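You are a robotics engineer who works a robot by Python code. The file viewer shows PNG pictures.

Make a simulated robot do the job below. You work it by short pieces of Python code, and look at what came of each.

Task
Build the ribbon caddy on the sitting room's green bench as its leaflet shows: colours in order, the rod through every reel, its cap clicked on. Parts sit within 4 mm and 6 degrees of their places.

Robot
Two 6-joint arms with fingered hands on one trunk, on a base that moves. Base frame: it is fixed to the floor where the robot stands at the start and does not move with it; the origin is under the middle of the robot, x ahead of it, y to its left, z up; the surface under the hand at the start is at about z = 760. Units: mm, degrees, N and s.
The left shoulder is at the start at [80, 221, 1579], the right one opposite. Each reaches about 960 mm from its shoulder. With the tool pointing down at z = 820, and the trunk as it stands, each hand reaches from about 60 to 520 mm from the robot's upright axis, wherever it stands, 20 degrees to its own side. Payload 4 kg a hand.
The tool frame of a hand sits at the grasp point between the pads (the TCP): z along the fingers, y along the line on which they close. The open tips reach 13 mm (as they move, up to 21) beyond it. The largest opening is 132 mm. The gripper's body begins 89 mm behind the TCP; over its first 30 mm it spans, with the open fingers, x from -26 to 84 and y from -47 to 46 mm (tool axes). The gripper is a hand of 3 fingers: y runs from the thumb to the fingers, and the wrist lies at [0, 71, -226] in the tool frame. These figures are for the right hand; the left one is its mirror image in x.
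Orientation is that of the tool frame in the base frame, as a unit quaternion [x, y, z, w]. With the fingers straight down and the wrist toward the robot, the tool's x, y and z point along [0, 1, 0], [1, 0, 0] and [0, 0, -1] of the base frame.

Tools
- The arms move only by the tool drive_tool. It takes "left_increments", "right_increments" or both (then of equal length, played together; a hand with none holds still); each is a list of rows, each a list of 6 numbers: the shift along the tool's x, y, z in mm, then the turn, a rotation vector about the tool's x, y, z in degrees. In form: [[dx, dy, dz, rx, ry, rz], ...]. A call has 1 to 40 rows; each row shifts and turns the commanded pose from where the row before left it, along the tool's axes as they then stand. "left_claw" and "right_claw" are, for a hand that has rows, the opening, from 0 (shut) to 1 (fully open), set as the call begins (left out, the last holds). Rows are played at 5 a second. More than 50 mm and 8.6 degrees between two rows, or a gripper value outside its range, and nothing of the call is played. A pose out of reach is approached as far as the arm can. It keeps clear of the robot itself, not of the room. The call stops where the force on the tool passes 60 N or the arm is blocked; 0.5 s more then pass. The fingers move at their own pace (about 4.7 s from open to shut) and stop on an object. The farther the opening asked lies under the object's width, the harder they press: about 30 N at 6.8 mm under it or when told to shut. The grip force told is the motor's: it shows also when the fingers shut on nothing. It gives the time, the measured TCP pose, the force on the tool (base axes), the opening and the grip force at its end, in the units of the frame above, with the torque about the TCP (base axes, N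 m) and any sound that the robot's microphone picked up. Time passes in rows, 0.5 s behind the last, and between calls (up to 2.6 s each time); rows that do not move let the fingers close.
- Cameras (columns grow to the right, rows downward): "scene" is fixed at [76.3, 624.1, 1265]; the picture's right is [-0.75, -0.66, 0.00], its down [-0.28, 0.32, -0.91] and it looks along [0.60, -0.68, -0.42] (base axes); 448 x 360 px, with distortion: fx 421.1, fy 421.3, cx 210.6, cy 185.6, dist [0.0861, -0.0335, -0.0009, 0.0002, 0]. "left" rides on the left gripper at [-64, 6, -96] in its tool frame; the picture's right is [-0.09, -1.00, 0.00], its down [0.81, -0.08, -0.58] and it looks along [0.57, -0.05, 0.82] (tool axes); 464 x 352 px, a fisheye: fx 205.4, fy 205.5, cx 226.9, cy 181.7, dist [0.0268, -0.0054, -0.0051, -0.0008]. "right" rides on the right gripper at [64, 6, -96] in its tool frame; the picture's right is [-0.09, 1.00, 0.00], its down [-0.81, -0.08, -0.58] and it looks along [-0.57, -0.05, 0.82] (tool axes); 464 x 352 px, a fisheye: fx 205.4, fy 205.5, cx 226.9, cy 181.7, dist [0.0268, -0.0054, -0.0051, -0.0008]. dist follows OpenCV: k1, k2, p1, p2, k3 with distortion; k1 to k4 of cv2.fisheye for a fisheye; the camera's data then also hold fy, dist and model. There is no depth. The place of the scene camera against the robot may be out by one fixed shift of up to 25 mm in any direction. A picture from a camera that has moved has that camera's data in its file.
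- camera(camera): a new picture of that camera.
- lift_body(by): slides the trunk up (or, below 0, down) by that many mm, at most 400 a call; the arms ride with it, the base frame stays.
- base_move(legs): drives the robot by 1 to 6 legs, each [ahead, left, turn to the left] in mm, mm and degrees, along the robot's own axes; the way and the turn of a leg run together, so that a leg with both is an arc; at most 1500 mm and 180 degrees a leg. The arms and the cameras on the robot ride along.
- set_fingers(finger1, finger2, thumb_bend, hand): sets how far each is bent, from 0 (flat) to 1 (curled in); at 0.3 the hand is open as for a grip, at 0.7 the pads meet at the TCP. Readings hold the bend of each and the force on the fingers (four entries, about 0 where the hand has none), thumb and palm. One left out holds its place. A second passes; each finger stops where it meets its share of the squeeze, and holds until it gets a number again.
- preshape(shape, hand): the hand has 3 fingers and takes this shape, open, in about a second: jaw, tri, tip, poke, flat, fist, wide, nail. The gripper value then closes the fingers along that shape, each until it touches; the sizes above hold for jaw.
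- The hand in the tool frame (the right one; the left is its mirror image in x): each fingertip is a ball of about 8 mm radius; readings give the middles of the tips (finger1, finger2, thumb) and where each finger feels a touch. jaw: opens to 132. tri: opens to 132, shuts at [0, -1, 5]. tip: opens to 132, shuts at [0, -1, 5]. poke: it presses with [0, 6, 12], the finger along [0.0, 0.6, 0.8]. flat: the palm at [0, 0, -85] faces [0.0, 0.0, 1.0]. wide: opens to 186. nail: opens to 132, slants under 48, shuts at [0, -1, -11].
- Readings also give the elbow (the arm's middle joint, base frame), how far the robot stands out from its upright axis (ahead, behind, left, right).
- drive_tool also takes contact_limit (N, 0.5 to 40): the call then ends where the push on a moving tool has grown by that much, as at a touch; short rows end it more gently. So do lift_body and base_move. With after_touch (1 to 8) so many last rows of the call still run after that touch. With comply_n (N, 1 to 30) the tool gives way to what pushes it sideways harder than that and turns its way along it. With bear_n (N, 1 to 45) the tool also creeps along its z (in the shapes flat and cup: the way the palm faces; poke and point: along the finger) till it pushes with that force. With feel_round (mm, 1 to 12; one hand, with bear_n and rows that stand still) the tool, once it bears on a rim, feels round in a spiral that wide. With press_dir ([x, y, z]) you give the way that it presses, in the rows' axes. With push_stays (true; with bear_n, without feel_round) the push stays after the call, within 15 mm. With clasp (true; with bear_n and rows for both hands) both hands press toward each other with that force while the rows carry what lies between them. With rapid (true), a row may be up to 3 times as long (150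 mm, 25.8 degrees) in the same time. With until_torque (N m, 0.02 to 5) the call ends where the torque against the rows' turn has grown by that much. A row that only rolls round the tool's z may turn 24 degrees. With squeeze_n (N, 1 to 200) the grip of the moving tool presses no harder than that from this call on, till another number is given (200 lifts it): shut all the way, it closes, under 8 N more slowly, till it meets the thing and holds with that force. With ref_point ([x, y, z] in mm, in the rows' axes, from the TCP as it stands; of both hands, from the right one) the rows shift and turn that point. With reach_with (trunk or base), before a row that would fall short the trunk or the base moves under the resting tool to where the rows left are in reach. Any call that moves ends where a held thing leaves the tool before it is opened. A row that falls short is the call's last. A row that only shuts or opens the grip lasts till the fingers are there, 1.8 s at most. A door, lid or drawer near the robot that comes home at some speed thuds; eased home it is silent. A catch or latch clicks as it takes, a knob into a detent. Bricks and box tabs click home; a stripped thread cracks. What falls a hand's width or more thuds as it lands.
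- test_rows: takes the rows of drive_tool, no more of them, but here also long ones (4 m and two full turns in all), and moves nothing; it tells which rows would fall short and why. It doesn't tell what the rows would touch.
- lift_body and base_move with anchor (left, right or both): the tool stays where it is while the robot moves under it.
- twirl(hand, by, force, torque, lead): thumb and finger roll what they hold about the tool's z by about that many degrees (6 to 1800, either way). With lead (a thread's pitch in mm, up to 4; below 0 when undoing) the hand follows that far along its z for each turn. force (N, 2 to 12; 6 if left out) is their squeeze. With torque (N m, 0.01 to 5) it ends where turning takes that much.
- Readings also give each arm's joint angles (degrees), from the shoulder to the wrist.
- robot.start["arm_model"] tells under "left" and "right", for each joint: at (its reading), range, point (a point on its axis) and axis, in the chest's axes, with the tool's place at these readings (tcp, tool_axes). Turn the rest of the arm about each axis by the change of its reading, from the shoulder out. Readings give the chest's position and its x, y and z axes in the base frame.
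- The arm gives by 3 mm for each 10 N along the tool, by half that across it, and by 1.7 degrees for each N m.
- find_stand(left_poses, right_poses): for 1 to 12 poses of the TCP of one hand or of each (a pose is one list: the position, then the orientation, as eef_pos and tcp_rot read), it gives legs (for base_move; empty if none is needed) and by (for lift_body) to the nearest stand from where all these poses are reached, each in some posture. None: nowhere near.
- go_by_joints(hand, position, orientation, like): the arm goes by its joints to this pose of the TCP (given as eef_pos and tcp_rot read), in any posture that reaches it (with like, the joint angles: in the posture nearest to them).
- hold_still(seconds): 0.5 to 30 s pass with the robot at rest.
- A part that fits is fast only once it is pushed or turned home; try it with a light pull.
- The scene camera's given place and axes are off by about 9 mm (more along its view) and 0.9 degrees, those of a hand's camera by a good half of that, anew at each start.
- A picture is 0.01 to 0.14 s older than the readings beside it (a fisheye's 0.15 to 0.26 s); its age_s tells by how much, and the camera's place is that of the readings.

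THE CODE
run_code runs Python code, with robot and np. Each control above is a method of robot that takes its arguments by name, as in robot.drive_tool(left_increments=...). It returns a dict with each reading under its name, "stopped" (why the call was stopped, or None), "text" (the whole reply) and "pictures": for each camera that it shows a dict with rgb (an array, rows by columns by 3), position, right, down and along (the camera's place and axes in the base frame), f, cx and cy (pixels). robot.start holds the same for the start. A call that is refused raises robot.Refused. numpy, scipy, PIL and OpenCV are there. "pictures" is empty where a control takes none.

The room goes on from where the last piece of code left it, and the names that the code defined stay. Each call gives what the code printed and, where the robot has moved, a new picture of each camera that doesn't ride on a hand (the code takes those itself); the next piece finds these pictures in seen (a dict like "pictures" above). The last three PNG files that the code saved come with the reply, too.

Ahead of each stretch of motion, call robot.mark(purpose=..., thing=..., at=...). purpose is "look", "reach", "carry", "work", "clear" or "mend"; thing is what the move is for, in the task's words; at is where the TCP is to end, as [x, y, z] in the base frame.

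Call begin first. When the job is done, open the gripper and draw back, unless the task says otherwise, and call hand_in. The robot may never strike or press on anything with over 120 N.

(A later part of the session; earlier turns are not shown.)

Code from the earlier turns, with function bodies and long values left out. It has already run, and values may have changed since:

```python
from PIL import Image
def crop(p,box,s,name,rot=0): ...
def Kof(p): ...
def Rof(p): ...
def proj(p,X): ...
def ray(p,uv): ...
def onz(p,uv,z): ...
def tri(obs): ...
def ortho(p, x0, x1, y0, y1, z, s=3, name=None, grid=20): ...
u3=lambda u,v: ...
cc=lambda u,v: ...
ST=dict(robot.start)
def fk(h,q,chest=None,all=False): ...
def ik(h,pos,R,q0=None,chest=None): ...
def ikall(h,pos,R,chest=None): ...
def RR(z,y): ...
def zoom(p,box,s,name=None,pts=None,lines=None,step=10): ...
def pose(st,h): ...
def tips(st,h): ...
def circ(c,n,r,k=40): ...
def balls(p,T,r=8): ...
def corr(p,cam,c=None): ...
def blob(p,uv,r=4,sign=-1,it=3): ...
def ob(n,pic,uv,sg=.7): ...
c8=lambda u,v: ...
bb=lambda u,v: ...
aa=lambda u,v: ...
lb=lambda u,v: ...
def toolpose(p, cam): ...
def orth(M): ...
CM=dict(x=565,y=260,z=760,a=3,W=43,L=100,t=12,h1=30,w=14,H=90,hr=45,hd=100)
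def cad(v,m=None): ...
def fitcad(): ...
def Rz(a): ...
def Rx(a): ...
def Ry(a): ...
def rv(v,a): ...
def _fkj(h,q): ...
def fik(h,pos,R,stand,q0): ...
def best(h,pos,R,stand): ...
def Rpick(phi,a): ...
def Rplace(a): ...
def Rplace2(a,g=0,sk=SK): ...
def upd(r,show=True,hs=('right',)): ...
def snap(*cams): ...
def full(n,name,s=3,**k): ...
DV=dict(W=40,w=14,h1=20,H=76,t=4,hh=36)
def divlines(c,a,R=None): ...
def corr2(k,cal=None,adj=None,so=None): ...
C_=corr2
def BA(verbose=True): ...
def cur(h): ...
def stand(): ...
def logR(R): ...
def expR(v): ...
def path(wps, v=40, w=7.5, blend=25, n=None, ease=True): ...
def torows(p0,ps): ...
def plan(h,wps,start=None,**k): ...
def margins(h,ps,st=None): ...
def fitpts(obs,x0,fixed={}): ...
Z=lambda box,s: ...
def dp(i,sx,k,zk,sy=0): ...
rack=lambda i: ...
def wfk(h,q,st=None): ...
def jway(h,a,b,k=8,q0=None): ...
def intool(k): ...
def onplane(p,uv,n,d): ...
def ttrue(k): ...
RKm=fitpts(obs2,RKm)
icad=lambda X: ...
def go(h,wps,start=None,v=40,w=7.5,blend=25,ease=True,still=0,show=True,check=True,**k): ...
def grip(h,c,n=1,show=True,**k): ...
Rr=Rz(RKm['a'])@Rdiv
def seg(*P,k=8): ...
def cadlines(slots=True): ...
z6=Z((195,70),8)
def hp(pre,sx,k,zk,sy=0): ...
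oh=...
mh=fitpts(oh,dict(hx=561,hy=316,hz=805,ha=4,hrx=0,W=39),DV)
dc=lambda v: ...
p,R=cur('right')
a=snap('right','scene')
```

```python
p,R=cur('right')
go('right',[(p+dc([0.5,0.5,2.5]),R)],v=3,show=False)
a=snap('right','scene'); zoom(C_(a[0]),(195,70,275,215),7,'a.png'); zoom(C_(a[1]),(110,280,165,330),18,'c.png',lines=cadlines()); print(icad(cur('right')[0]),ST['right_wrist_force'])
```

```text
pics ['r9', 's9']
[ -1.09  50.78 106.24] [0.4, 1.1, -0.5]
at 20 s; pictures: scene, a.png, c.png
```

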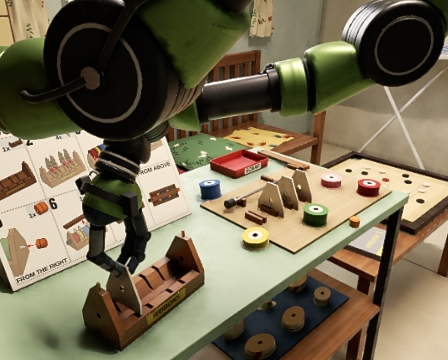

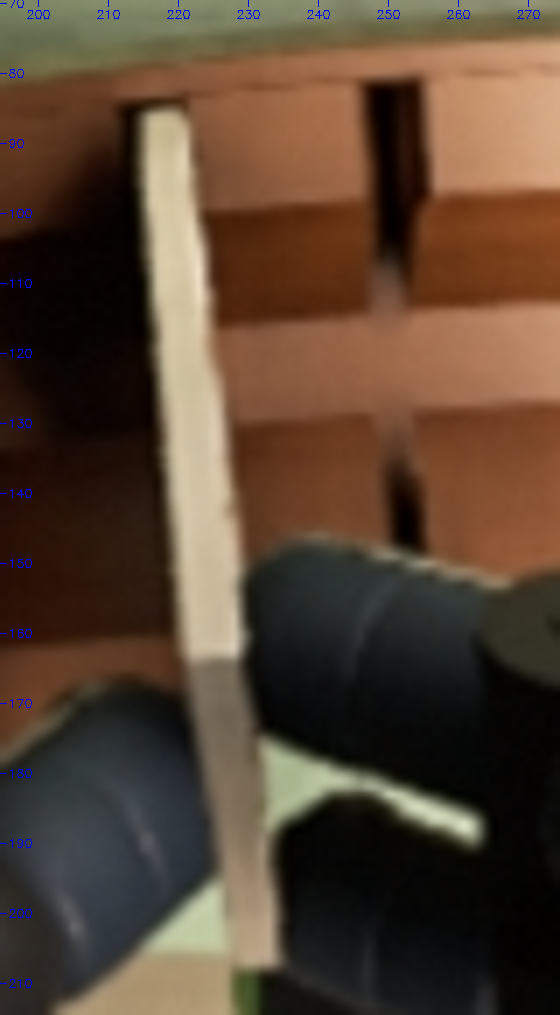

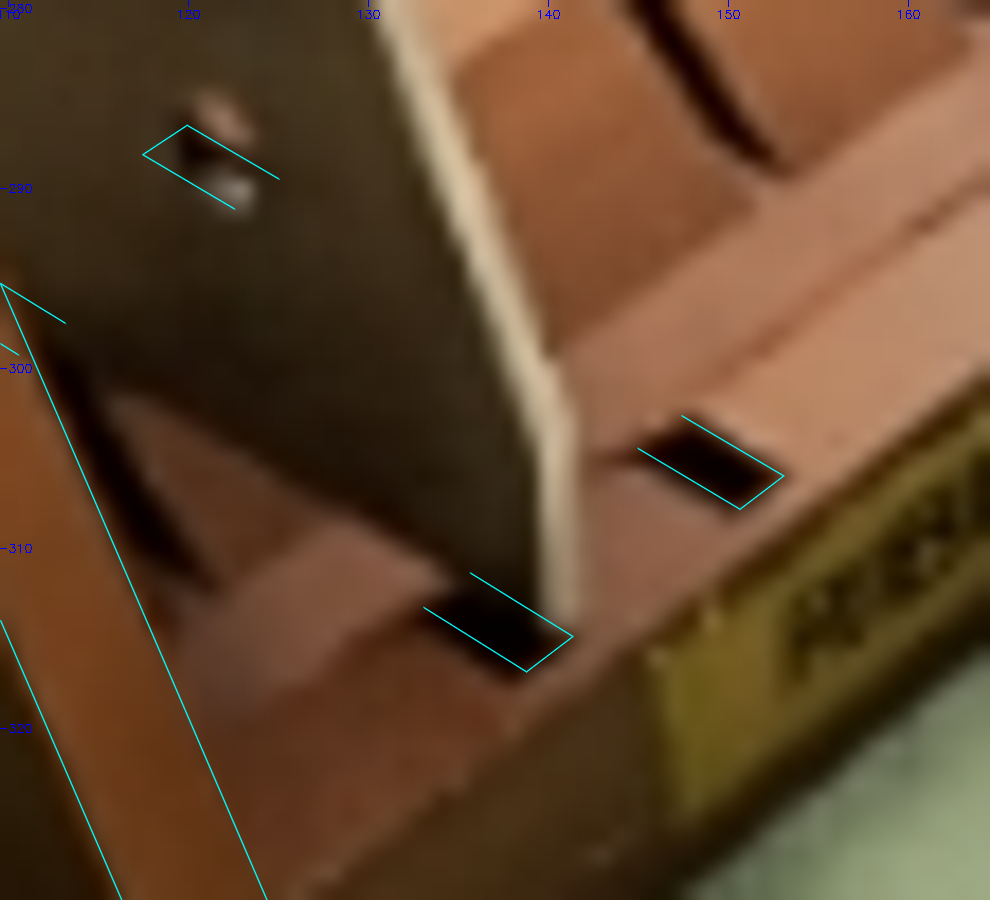

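```python
p,R=cur('right')
go('right',[(p+dc([0,1.5,0]),R),(p+dc([0,1.5,-6]),R),(p+dc([0,2.2,-24]),R)],v=3,blend=.5,contact_limit=4)
a=snap('right','scene'); zoom(C_(a[0]),(120,60,400,260),5,'a.png'); zoom(C_(a[1]),(70,220,220,360),7,'c.png'); print(icad(cur('right')[0]),ST['stopped'])
```

```text
clock: 22.1
right_eef_pos: [562.5, 312.5, 864.3]
right_tcp_rot: [0.999, 0.035, -0.001, 0.001]
right_wrist_force: [0.3, 0.6, 1.4]
right_ft_torque: [-0.01, 0.01, -0.02]
right_grip_width: 1.9
right_grasp_force: 14.8
right_bend: [0.7, 0.69, 0.7]
right_finger forces: [7.5, 5.7, 0.0, 0.0, 13.4, 0.1]
right_fingertips: [[12.2, 9.2, 3.8], [-12.5, 10.1, 4.5], [0.7, -7.0, 3.3]]
right_touch: [[11.6, 3.6, 3.6], [-12.0, 3.3, 4.1], [0.3, -0.2, 4.1]]
right_joint angles: [-41.9, 33.9, 0.0, 46.1, 36.4, -58.4, 114.4]
right joints allow a turn about the tool's z of: [40.0, -30.0]
robot x, y, heading: [62.0, 77.3, 0.0]
chest position: [63.5, 82.4, 1478.4]
stopped in row 6 (right hand): the force on the tool changed by as much as was asked; the commanded pose now lies on the row's line, as far along as the tool got
pics ['r10', 's10']
[  0.64  52.27 102.75] stopped in row 6 (right hand): the force on the tool changed by as much as was asked; the commanded pose now lies on the row's line, as far along as the tool got
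at 22 s; pictures: scene, a.png, c.png
```

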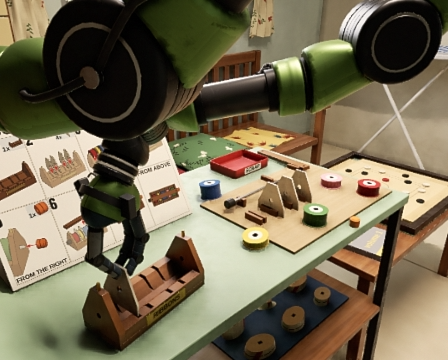

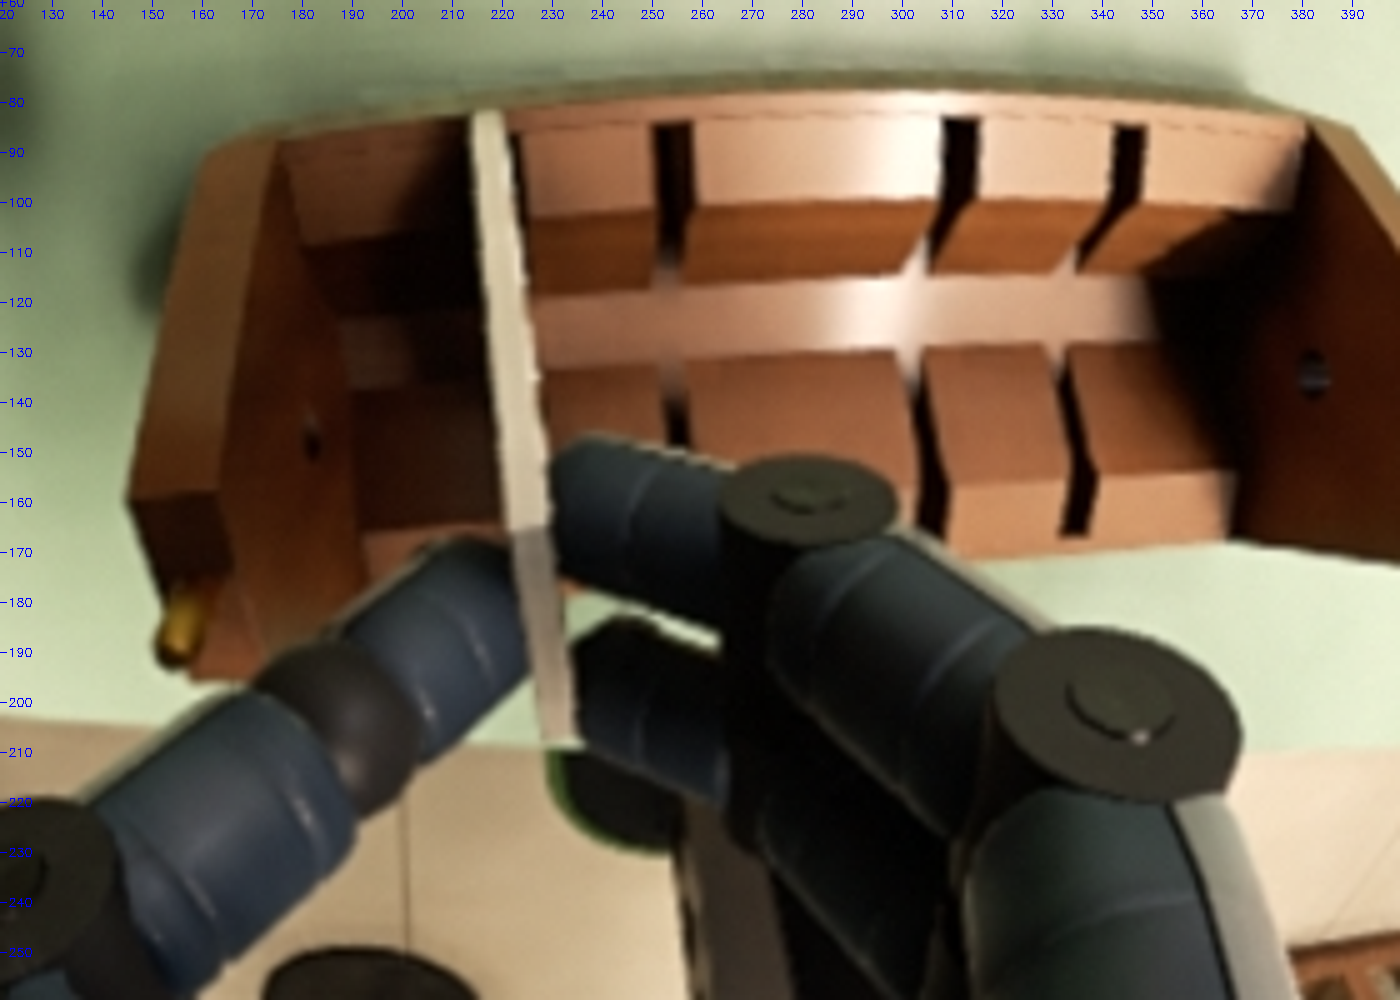

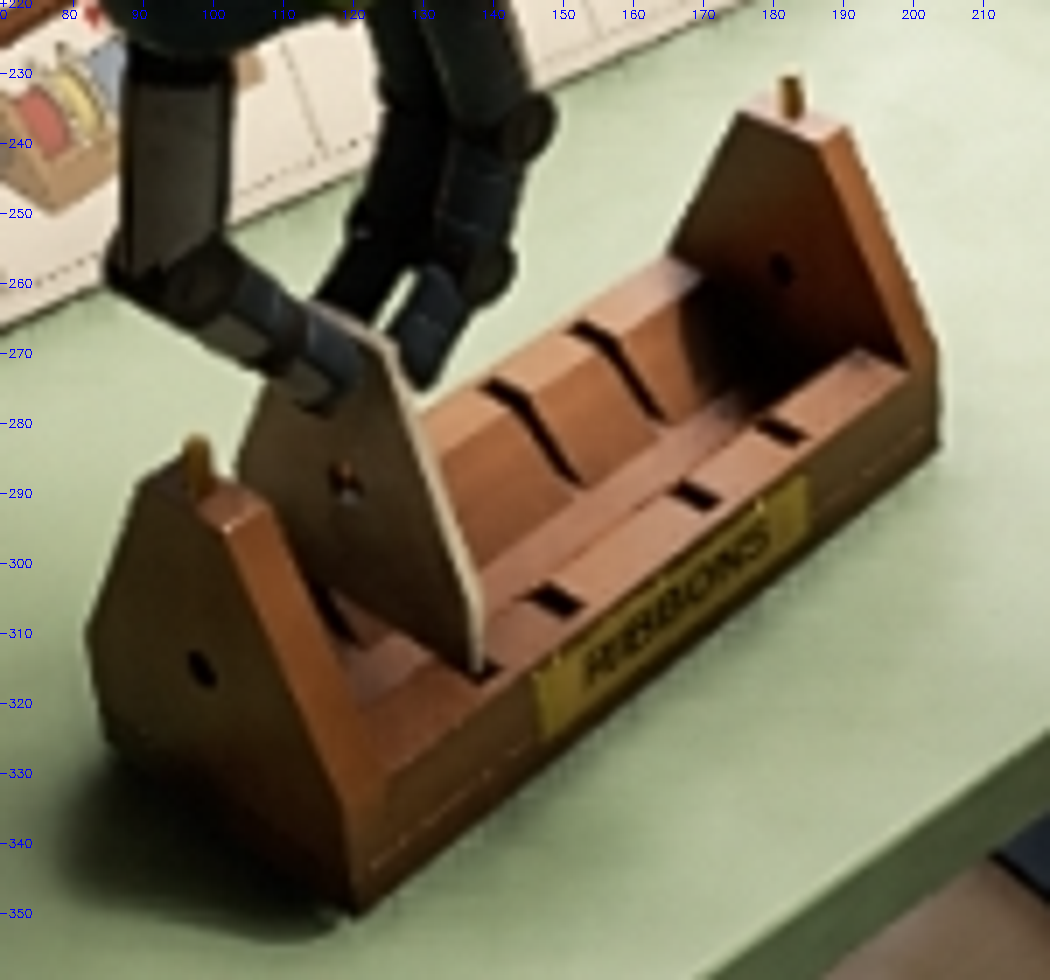

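```python
p,R=cur('right')
go('right',[(p+dc([-4.5,-1.2,0.8]),R),(p+dc([-4.5,-1.2,-5]),R),(p+dc([-2.5,0,-20]),R)],v=3,blend=.5,contact_limit=4)
a=snap('right','scene'); zoom(C_(a[0]),(120,60,400,260),5,'a.png'); zoom(C_(a[1]),(70,220,220,360),7,'c.png'); print(icad(cur('right')[0]),ST['stopped'])
```

```text
clock: 23.8
right_eef_pos: [556.5, 310.6, 861.5]
right_tcp_rot: [0.999, 0.035, -0.001, 0.001]
right_wrist_force: [-0.2, 0.0, 2.3]
right_ft_torque: [0.01, 0.0, 0.02]
right_grip_width: 2.3
right_grasp_force: 15.1
right_bend: [0.7, 0.69, 0.7]
right_finger forces: [7.8, 5.9, 0.0, 0.0, 13.9, 0.0]
right_fingertips: [[12.2, 9.2, 3.8], [-12.5, 10.1, 4.5], [-0.5, -6.0, 5.0]]
right_touch: [[10.8, 3.9, 3.3], [-11.5, 3.5, 3.4], [-0.1, -0.3, 4.3]]
right_joint angles: [-42.2, 32.7, 0.0, 47.7, 36.1, -58.6, 115.0]
right joints allow a turn about the tool's z of: [40.0, -30.0]
robot x, y, heading: [62.0, 77.3, 0.0]
chest position: [63.5, 82.4, 1478.4]
stopped in row 6 (right hand): the force on the tool changed by as much as was asked; the commanded pose now lies on the row's line, as far along as the tool got
pics ['r11', 's11']
[ -5.01  50.89 100.61] stopped in row 6 (right hand): the force on the tool changed by as much as was asked; the commanded pose now lies on the row's line, as far along as the tool got
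at 24 s; pictures: scene, a.png, c.png
```

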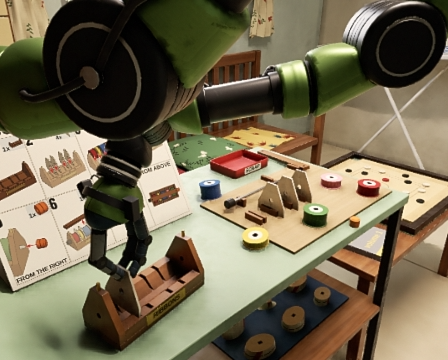

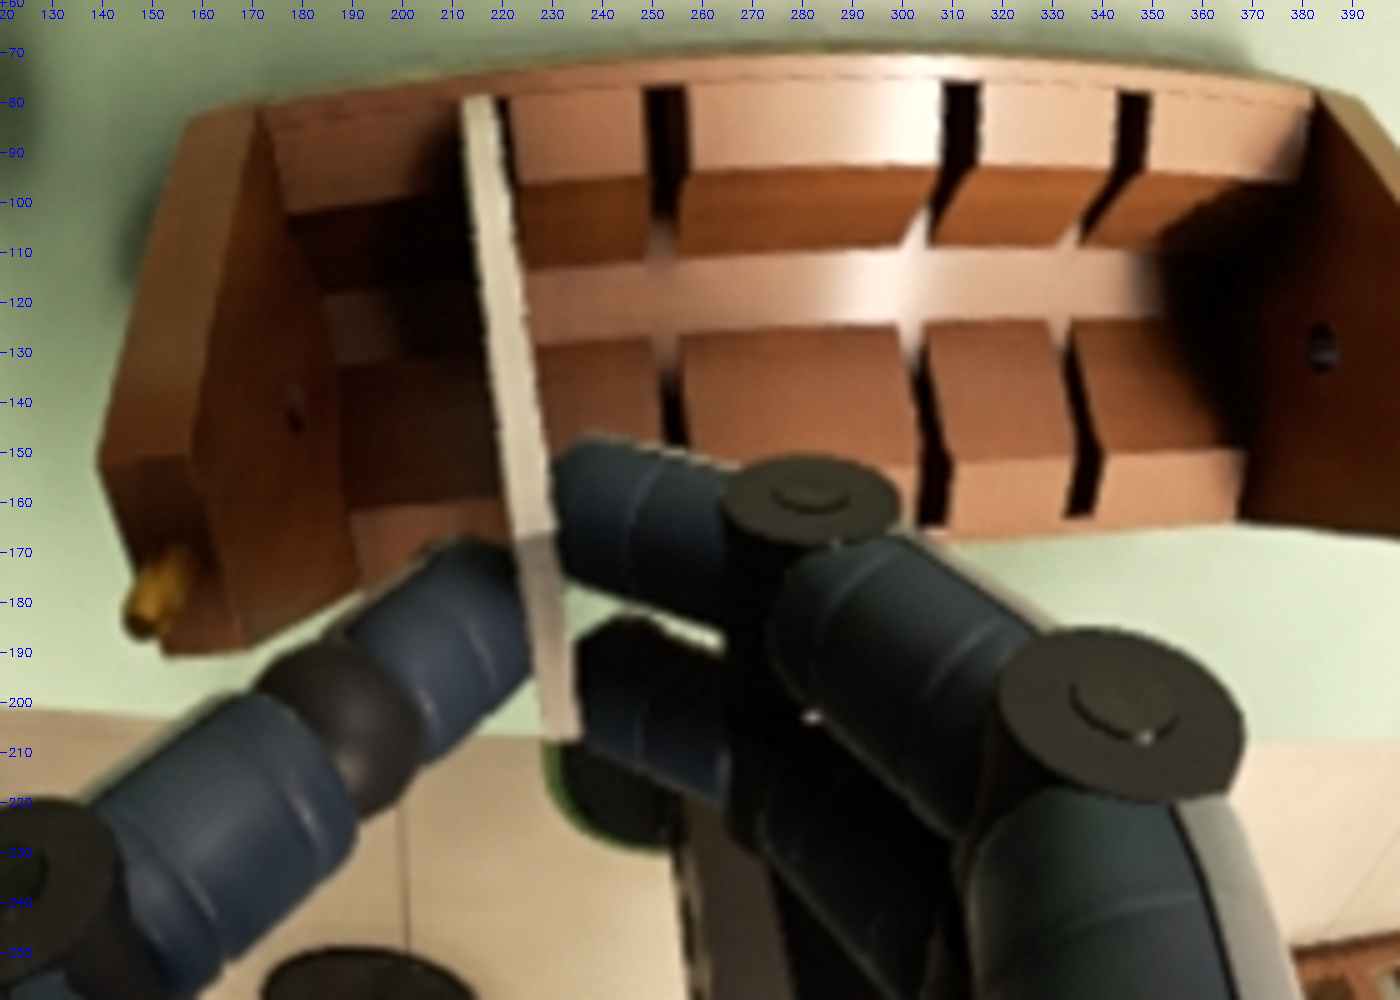

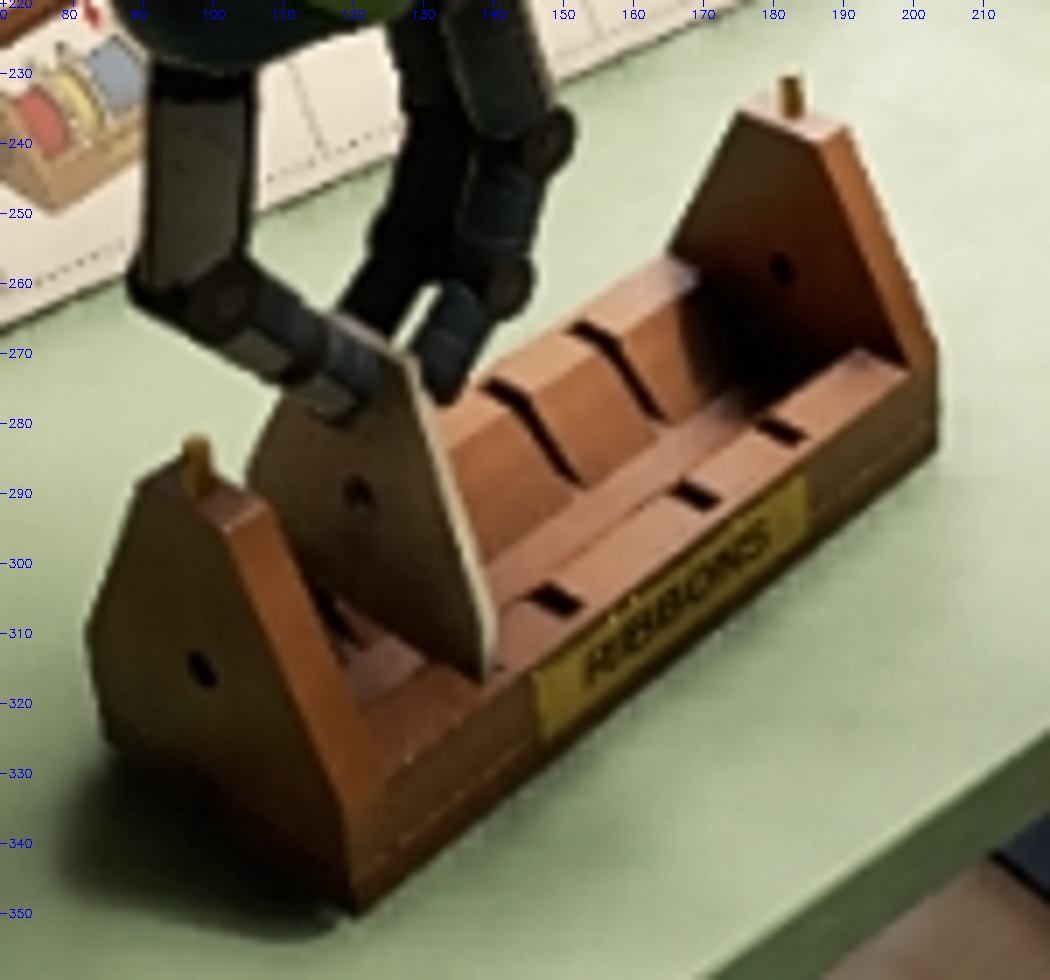

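```python
ims=[zoom(C_(k),(122,298,150,325),16) for k in ('s6','s8','s10','s11')]
ims2=[zoom(C_(k),(204,72,232,99),16) for k in ('r7','r8','r10','r11')]
Image.fromarray(np.vstack([np.hstack(ims),np.hstack(ims2)])).save('a.png')
za=Z((120,60),5); zc=Z((70,220),7)
oh=[('r11',za(476,96),hp('h',1,'W',None)),('r11',za(534,537),hp('h',1,'w','H')),('r11',za(561,741),hp('h',-1,'w','H')),('s11',zc(490,640),hp('h',-1,'W','h1')),('s11',zc(409,357),hp('h',-1,'w','H')),('s11',zc(335,312),hp('h',1,'w','H')),('s11',zc(360,494),hp('h',0,'w','hh'))]
mh=fitpts(oh,dict(hx=561,hy=316,hz=790,ha=4,hrx=0,hry=0),DV); print(icad([mh['hx'],mh['hy'],mh['hz']]))
print(icad(onz(C_('r11'),[za(665,87),za(962,82),za(932,527),za(1079,519)],CM['z']+CM['h1'])))
```

```text
{'hx': 563.5, 'hy': 314.1, 'hz': 789.2, 'ha': 4.1, 'hrx': 4.1, 'hry': -5.4} rms 0.81
[ 2.15 54.67 27.92]
[[ 40.07  26.81  31.01]
 [ 40.07 -19.37  31.01]
 [-39.74 -19.54  31.01]
 [-40.35 -50.55  31.01]]
at 24 s; pictures: a.png
```

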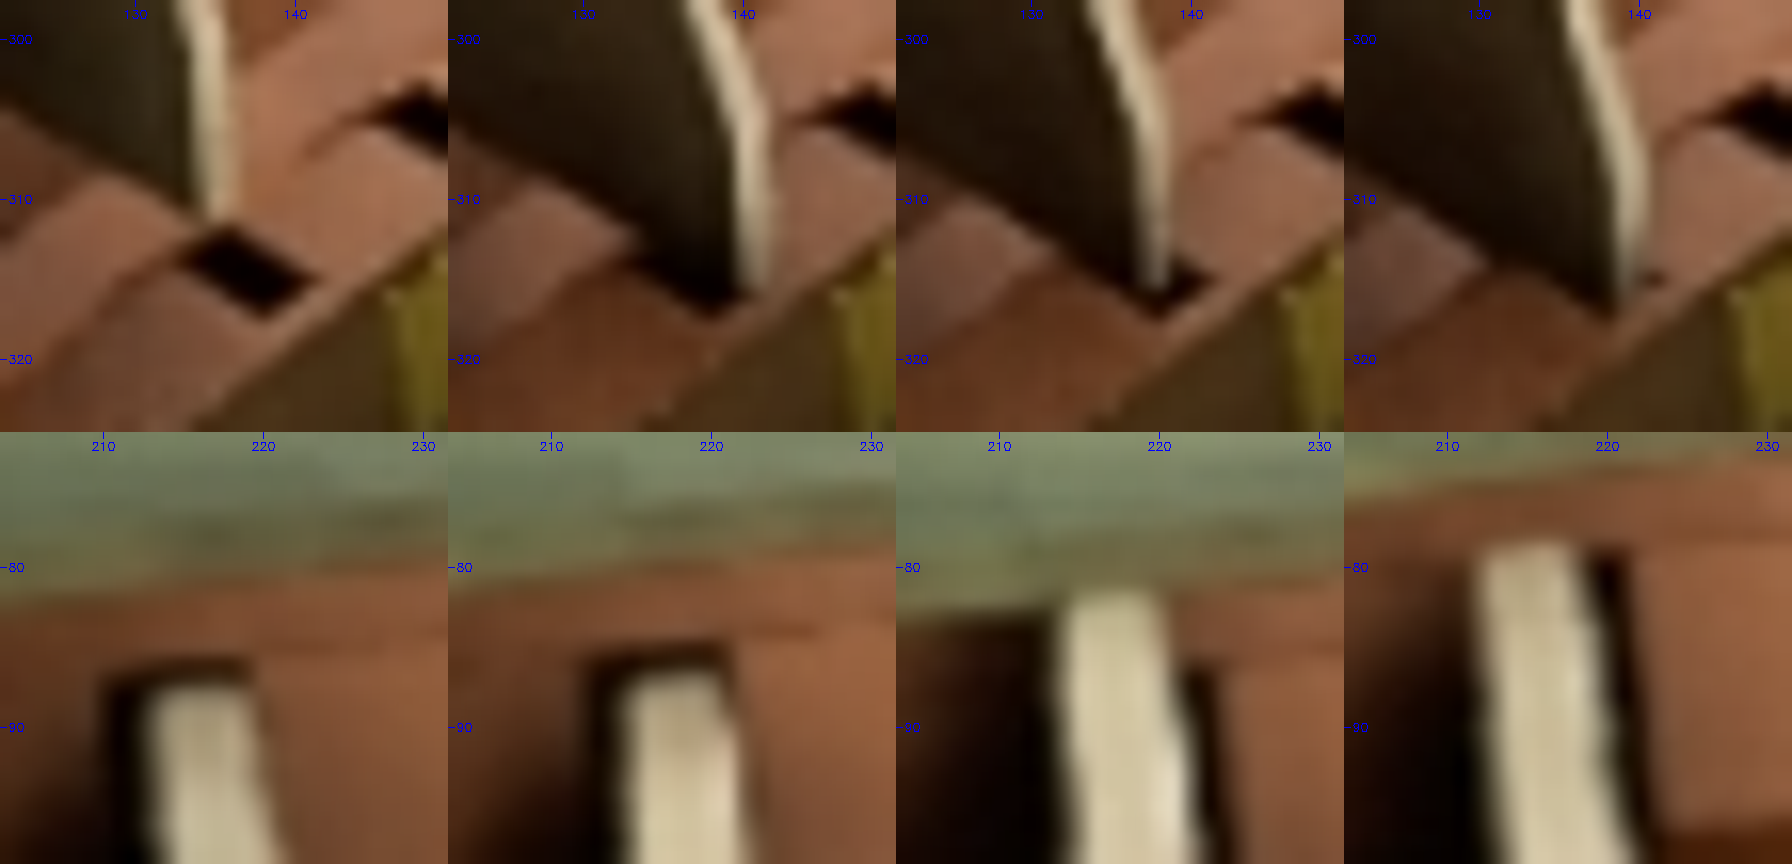

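```python
p,R=cur('right'); ey=dc([0,1,0]); ex=dc([1,0,0]); piv=cad([40,54.7,31])
Q=rv(ey,3.6); p1=piv+Q@(p-piv)+dc([-1.0,-1.2,0.9]); R1=Q@R
piv2=cad([-40,54,31]); Q2=rv(ey,1.6); p2=piv2+Q2@(p1-piv2)+[0,0,-1]; R2=Q2@R1
go('right',[(p1,R1),(p2,R2),(p2+dc([0.3,1.2,-20]),R2)],v=3,w=2,blend=.5,contact_limit=4)
a=snap('right','scene'); zoom(C_(a[0]),(120,60,400,260),5,'a.png'); zoom(C_(a[1]),(70,220,220,360),7,'c.png'); print(icad(cur('right')[0]),ST['stopped'])
```

```text
clock: 26.7
right_eef_pos: [564.1, 310.7, 847.3]
right_tcp_rot: [0.998, 0.034, -0.049, 0.002]
right_wrist_force: [-1.0, 1.0, 1.1]
right_ft_torque: [-0.01, 0.0, -0.04]
right_grip_width: 2.2
right_grasp_force: 15.2
right_bend: [0.7, 0.69, 0.7]
right_finger forces: [7.6, 5.5, 0.0, 0.0, 13.7, 0.0]
right_fingertips: [[12.2, 9.2, 3.8], [-12.5, 10.1, 4.5], [-0.5, -6.0, 5.0]]
right_touch: [[11.1, 4.7, 4.2], [-11.5, 3.9, 3.9], [0.3, 0.3, 3.7]]
right_joint angles: [-40.4, 41.7, 0.0, 28.6, 42.8, -55.6, 108.3]
right joints allow a turn about the tool's z of: [40.0, 0.0]
robot x, y, heading: [62.0, 77.3, 0.0]
chest position: [63.7, 82.5, 1478.4]
stopped in row 12 (right hand): the force on the tool changed by as much as was asked; the commanded pose now lies on the row's line, as far along as the tool got
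pics ['r12', 's12']
[ 1.61 51.34 86.33] stopped in row 12 (right hand): the force on the tool changed by as much as was asked; the commanded pose now lies on the row's line, as far along as the tool got
at 27 s; pictures: scene, a.png, c.png
```

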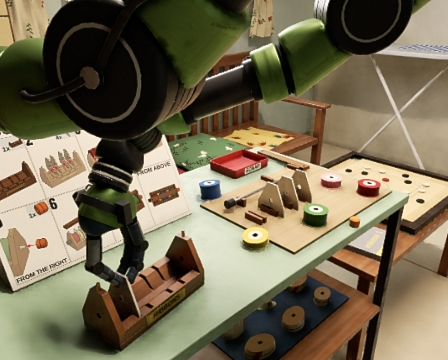

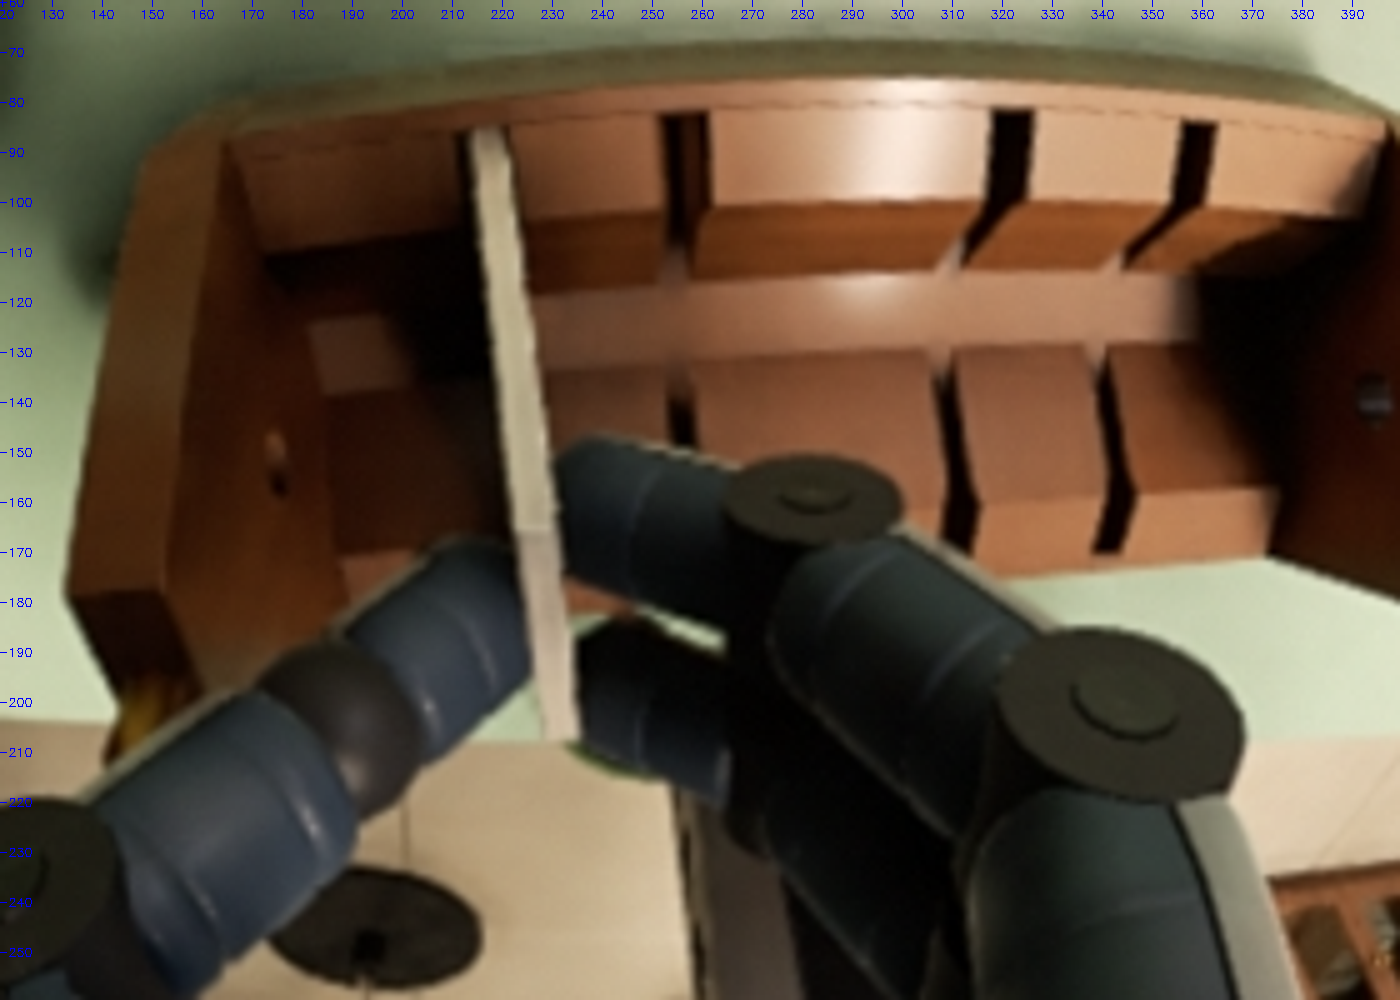

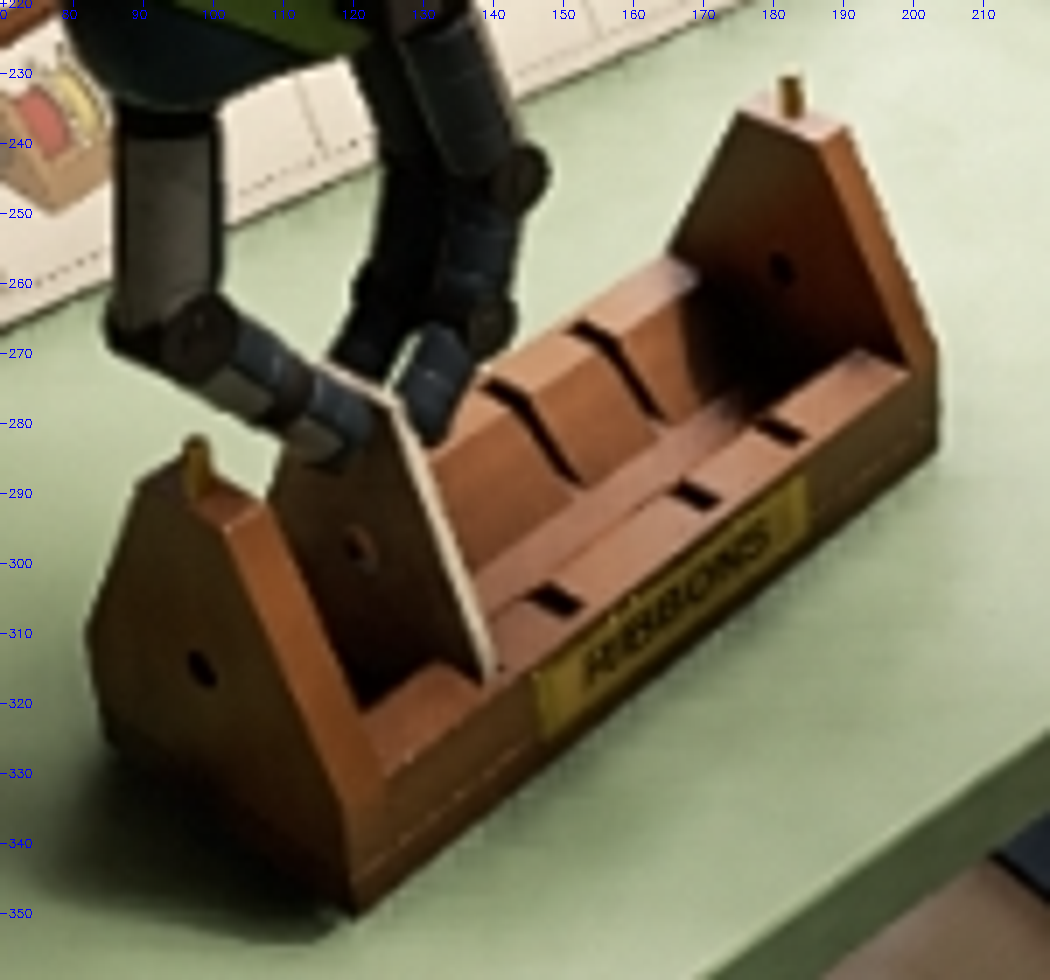

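```python
p,R=cur('right')
robot.mark(purpose='work',thing='first divider',at=(p+dc([-1,2,-4])).tolist())
go('right',[(p+dc([-1,2,-1]),R),(p+dc([-1,2,-8]),R)],v=2,blend=.5,contact_limit=10)
a=snap('right','scene'); L=divlines(cad([0,54.2,11.7]),CM['a']); zoom(C_(a[0]),(120,60,400,260),5,'a.png',lines=L); zoom(C_(a[1]),(80,250,160,340),11,'c.png',lines=L); print(icad(cur('right')[0]),ST['stopped'])
```

```text
clock: 28.7
right_eef_pos: [561.8, 313.2, 844.6]
right_tcp_rot: [0.998, 0.035, -0.049, 0.002]
right_wrist_force: [-2.8, 0.4, 4.0]
right_ft_torque: [-0.03, -0.04, 0.0]
right_grip_width: 2.3
right_grasp_force: 14.8
right_bend: [0.7, 0.69, 0.7]
right_finger forces: [7.1, 6.6, 0.1, 0.0, 13.8, 0.0]
right_fingertips: [[12.2, 9.2, 3.8], [-12.5, 10.1, 4.5], [-0.5, -5.1, 3.0]]
right_touch: [[10.6, 3.7, 4.2], [-11.9, 3.7, 4.3], [-0.2, -0.5, 3.3]]
right_joint angles: [-40.7, 42.9, 0.0, 26.1, 43.4, -54.5, 107.3]
right joints allow a turn about the tool's z of: [40.0, 0.0]
robot x, y, heading: [62.0, 77.3, 0.0]
chest position: [63.3, 82.3, 1478.3]
stopped in row 7 (right hand): the force on the tool changed by as much as was asked; the commanded pose now lies on the row's line, as far along as the tool got
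pics ['r13', 's13']
[ 1.06 54.94 84.05] stopped in row 7 (right hand): the force on the tool changed by as much as was asked; the commanded pose now lies on the row's line, as far along as the tool got
at 29 s; pictures: scene, a.png, c.png
```

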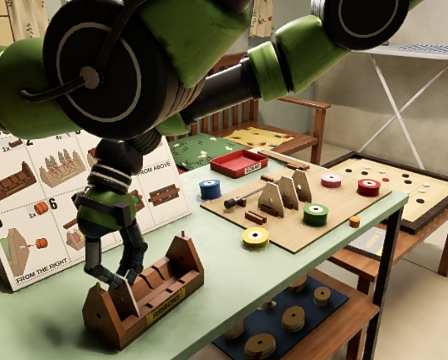

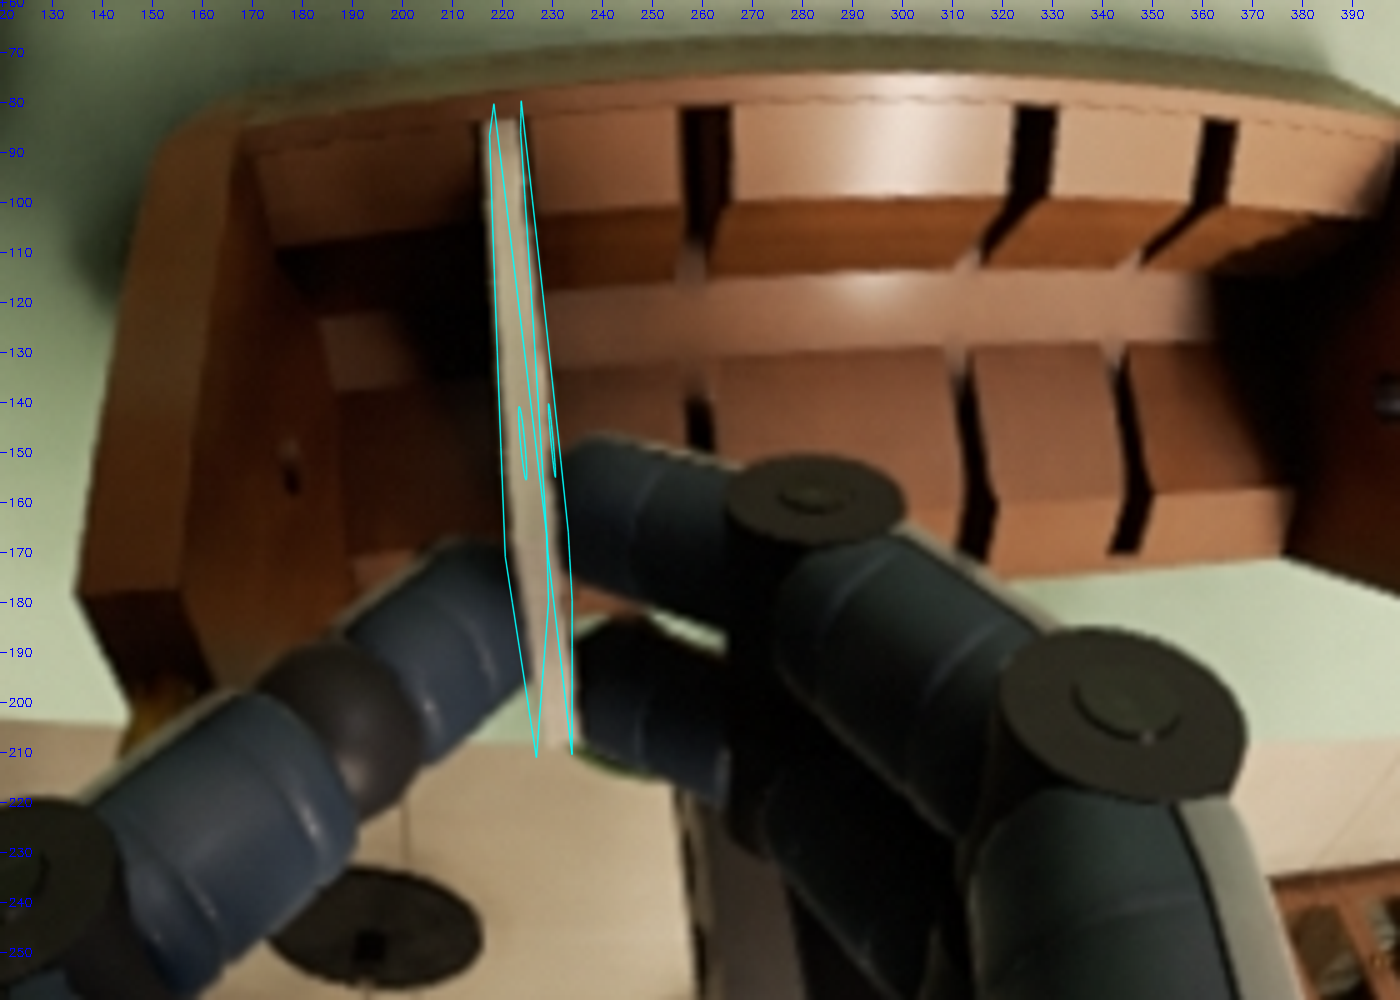

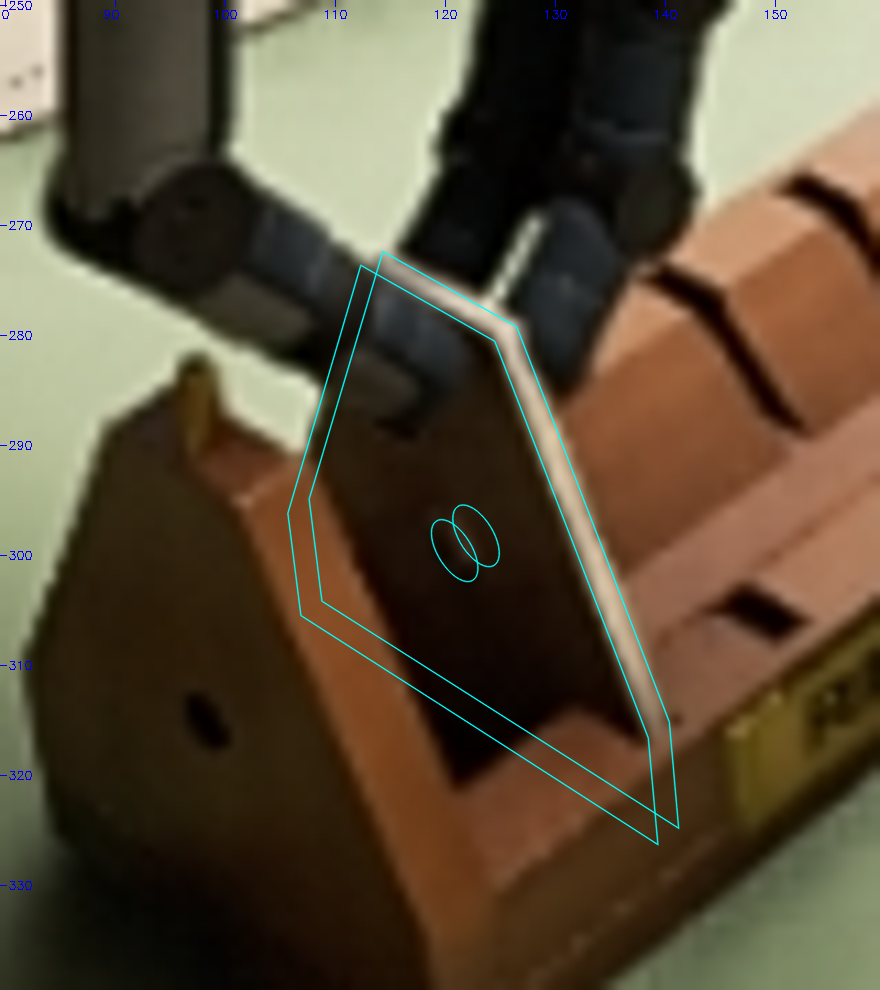

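```python
p,R=cur('right')
robot.mark(purpose='clear',thing='first divider',at=(p+[0,0,20]).tolist())
grip('right',0.07,1,show=False); print(ST['right_grip_width'],ST['right_finger forces'],ST['right_wrist_force'])
def fetch_div(i,name):
    p,R=cur('right'); g=rack(i)+[0,0,73.5]+Rz(RKm['a'])@[0.5,0.8,0]
    robot.mark(purpose='reach',thing=name,at=g.tolist())
    go('right',[(p+dc([0,-2,50]),R),(np.r_[p[:2]*.25+g[:2]*.75,900],Rr),(g+[0,0,45],Rr),(g,Rr)],right_claw=0.22,show=False)
    print(ST['stopped'],cur('right')[0],g)
    a=snap('right','scene'); full(a[0],'a.png',2,lines=divlines(rack(i),RKm['a'])); zoom(C_(a[1]),(70,220,220,360),7,'c.png',lines=cadlines(False)); return a
a=fetch_div(1,'second divider')
```

```text
10.3 [0.2, 0.0, 0.0, 0.0, 2.8, 0.0] [0.5, -3.1, 1.6]
None [ 585.94 -139.3   845.74] [ 586.56 -138.92  842.42]
pics ['r14', 's14']
at 36 s; pictures: scene, a.png, c.png
```

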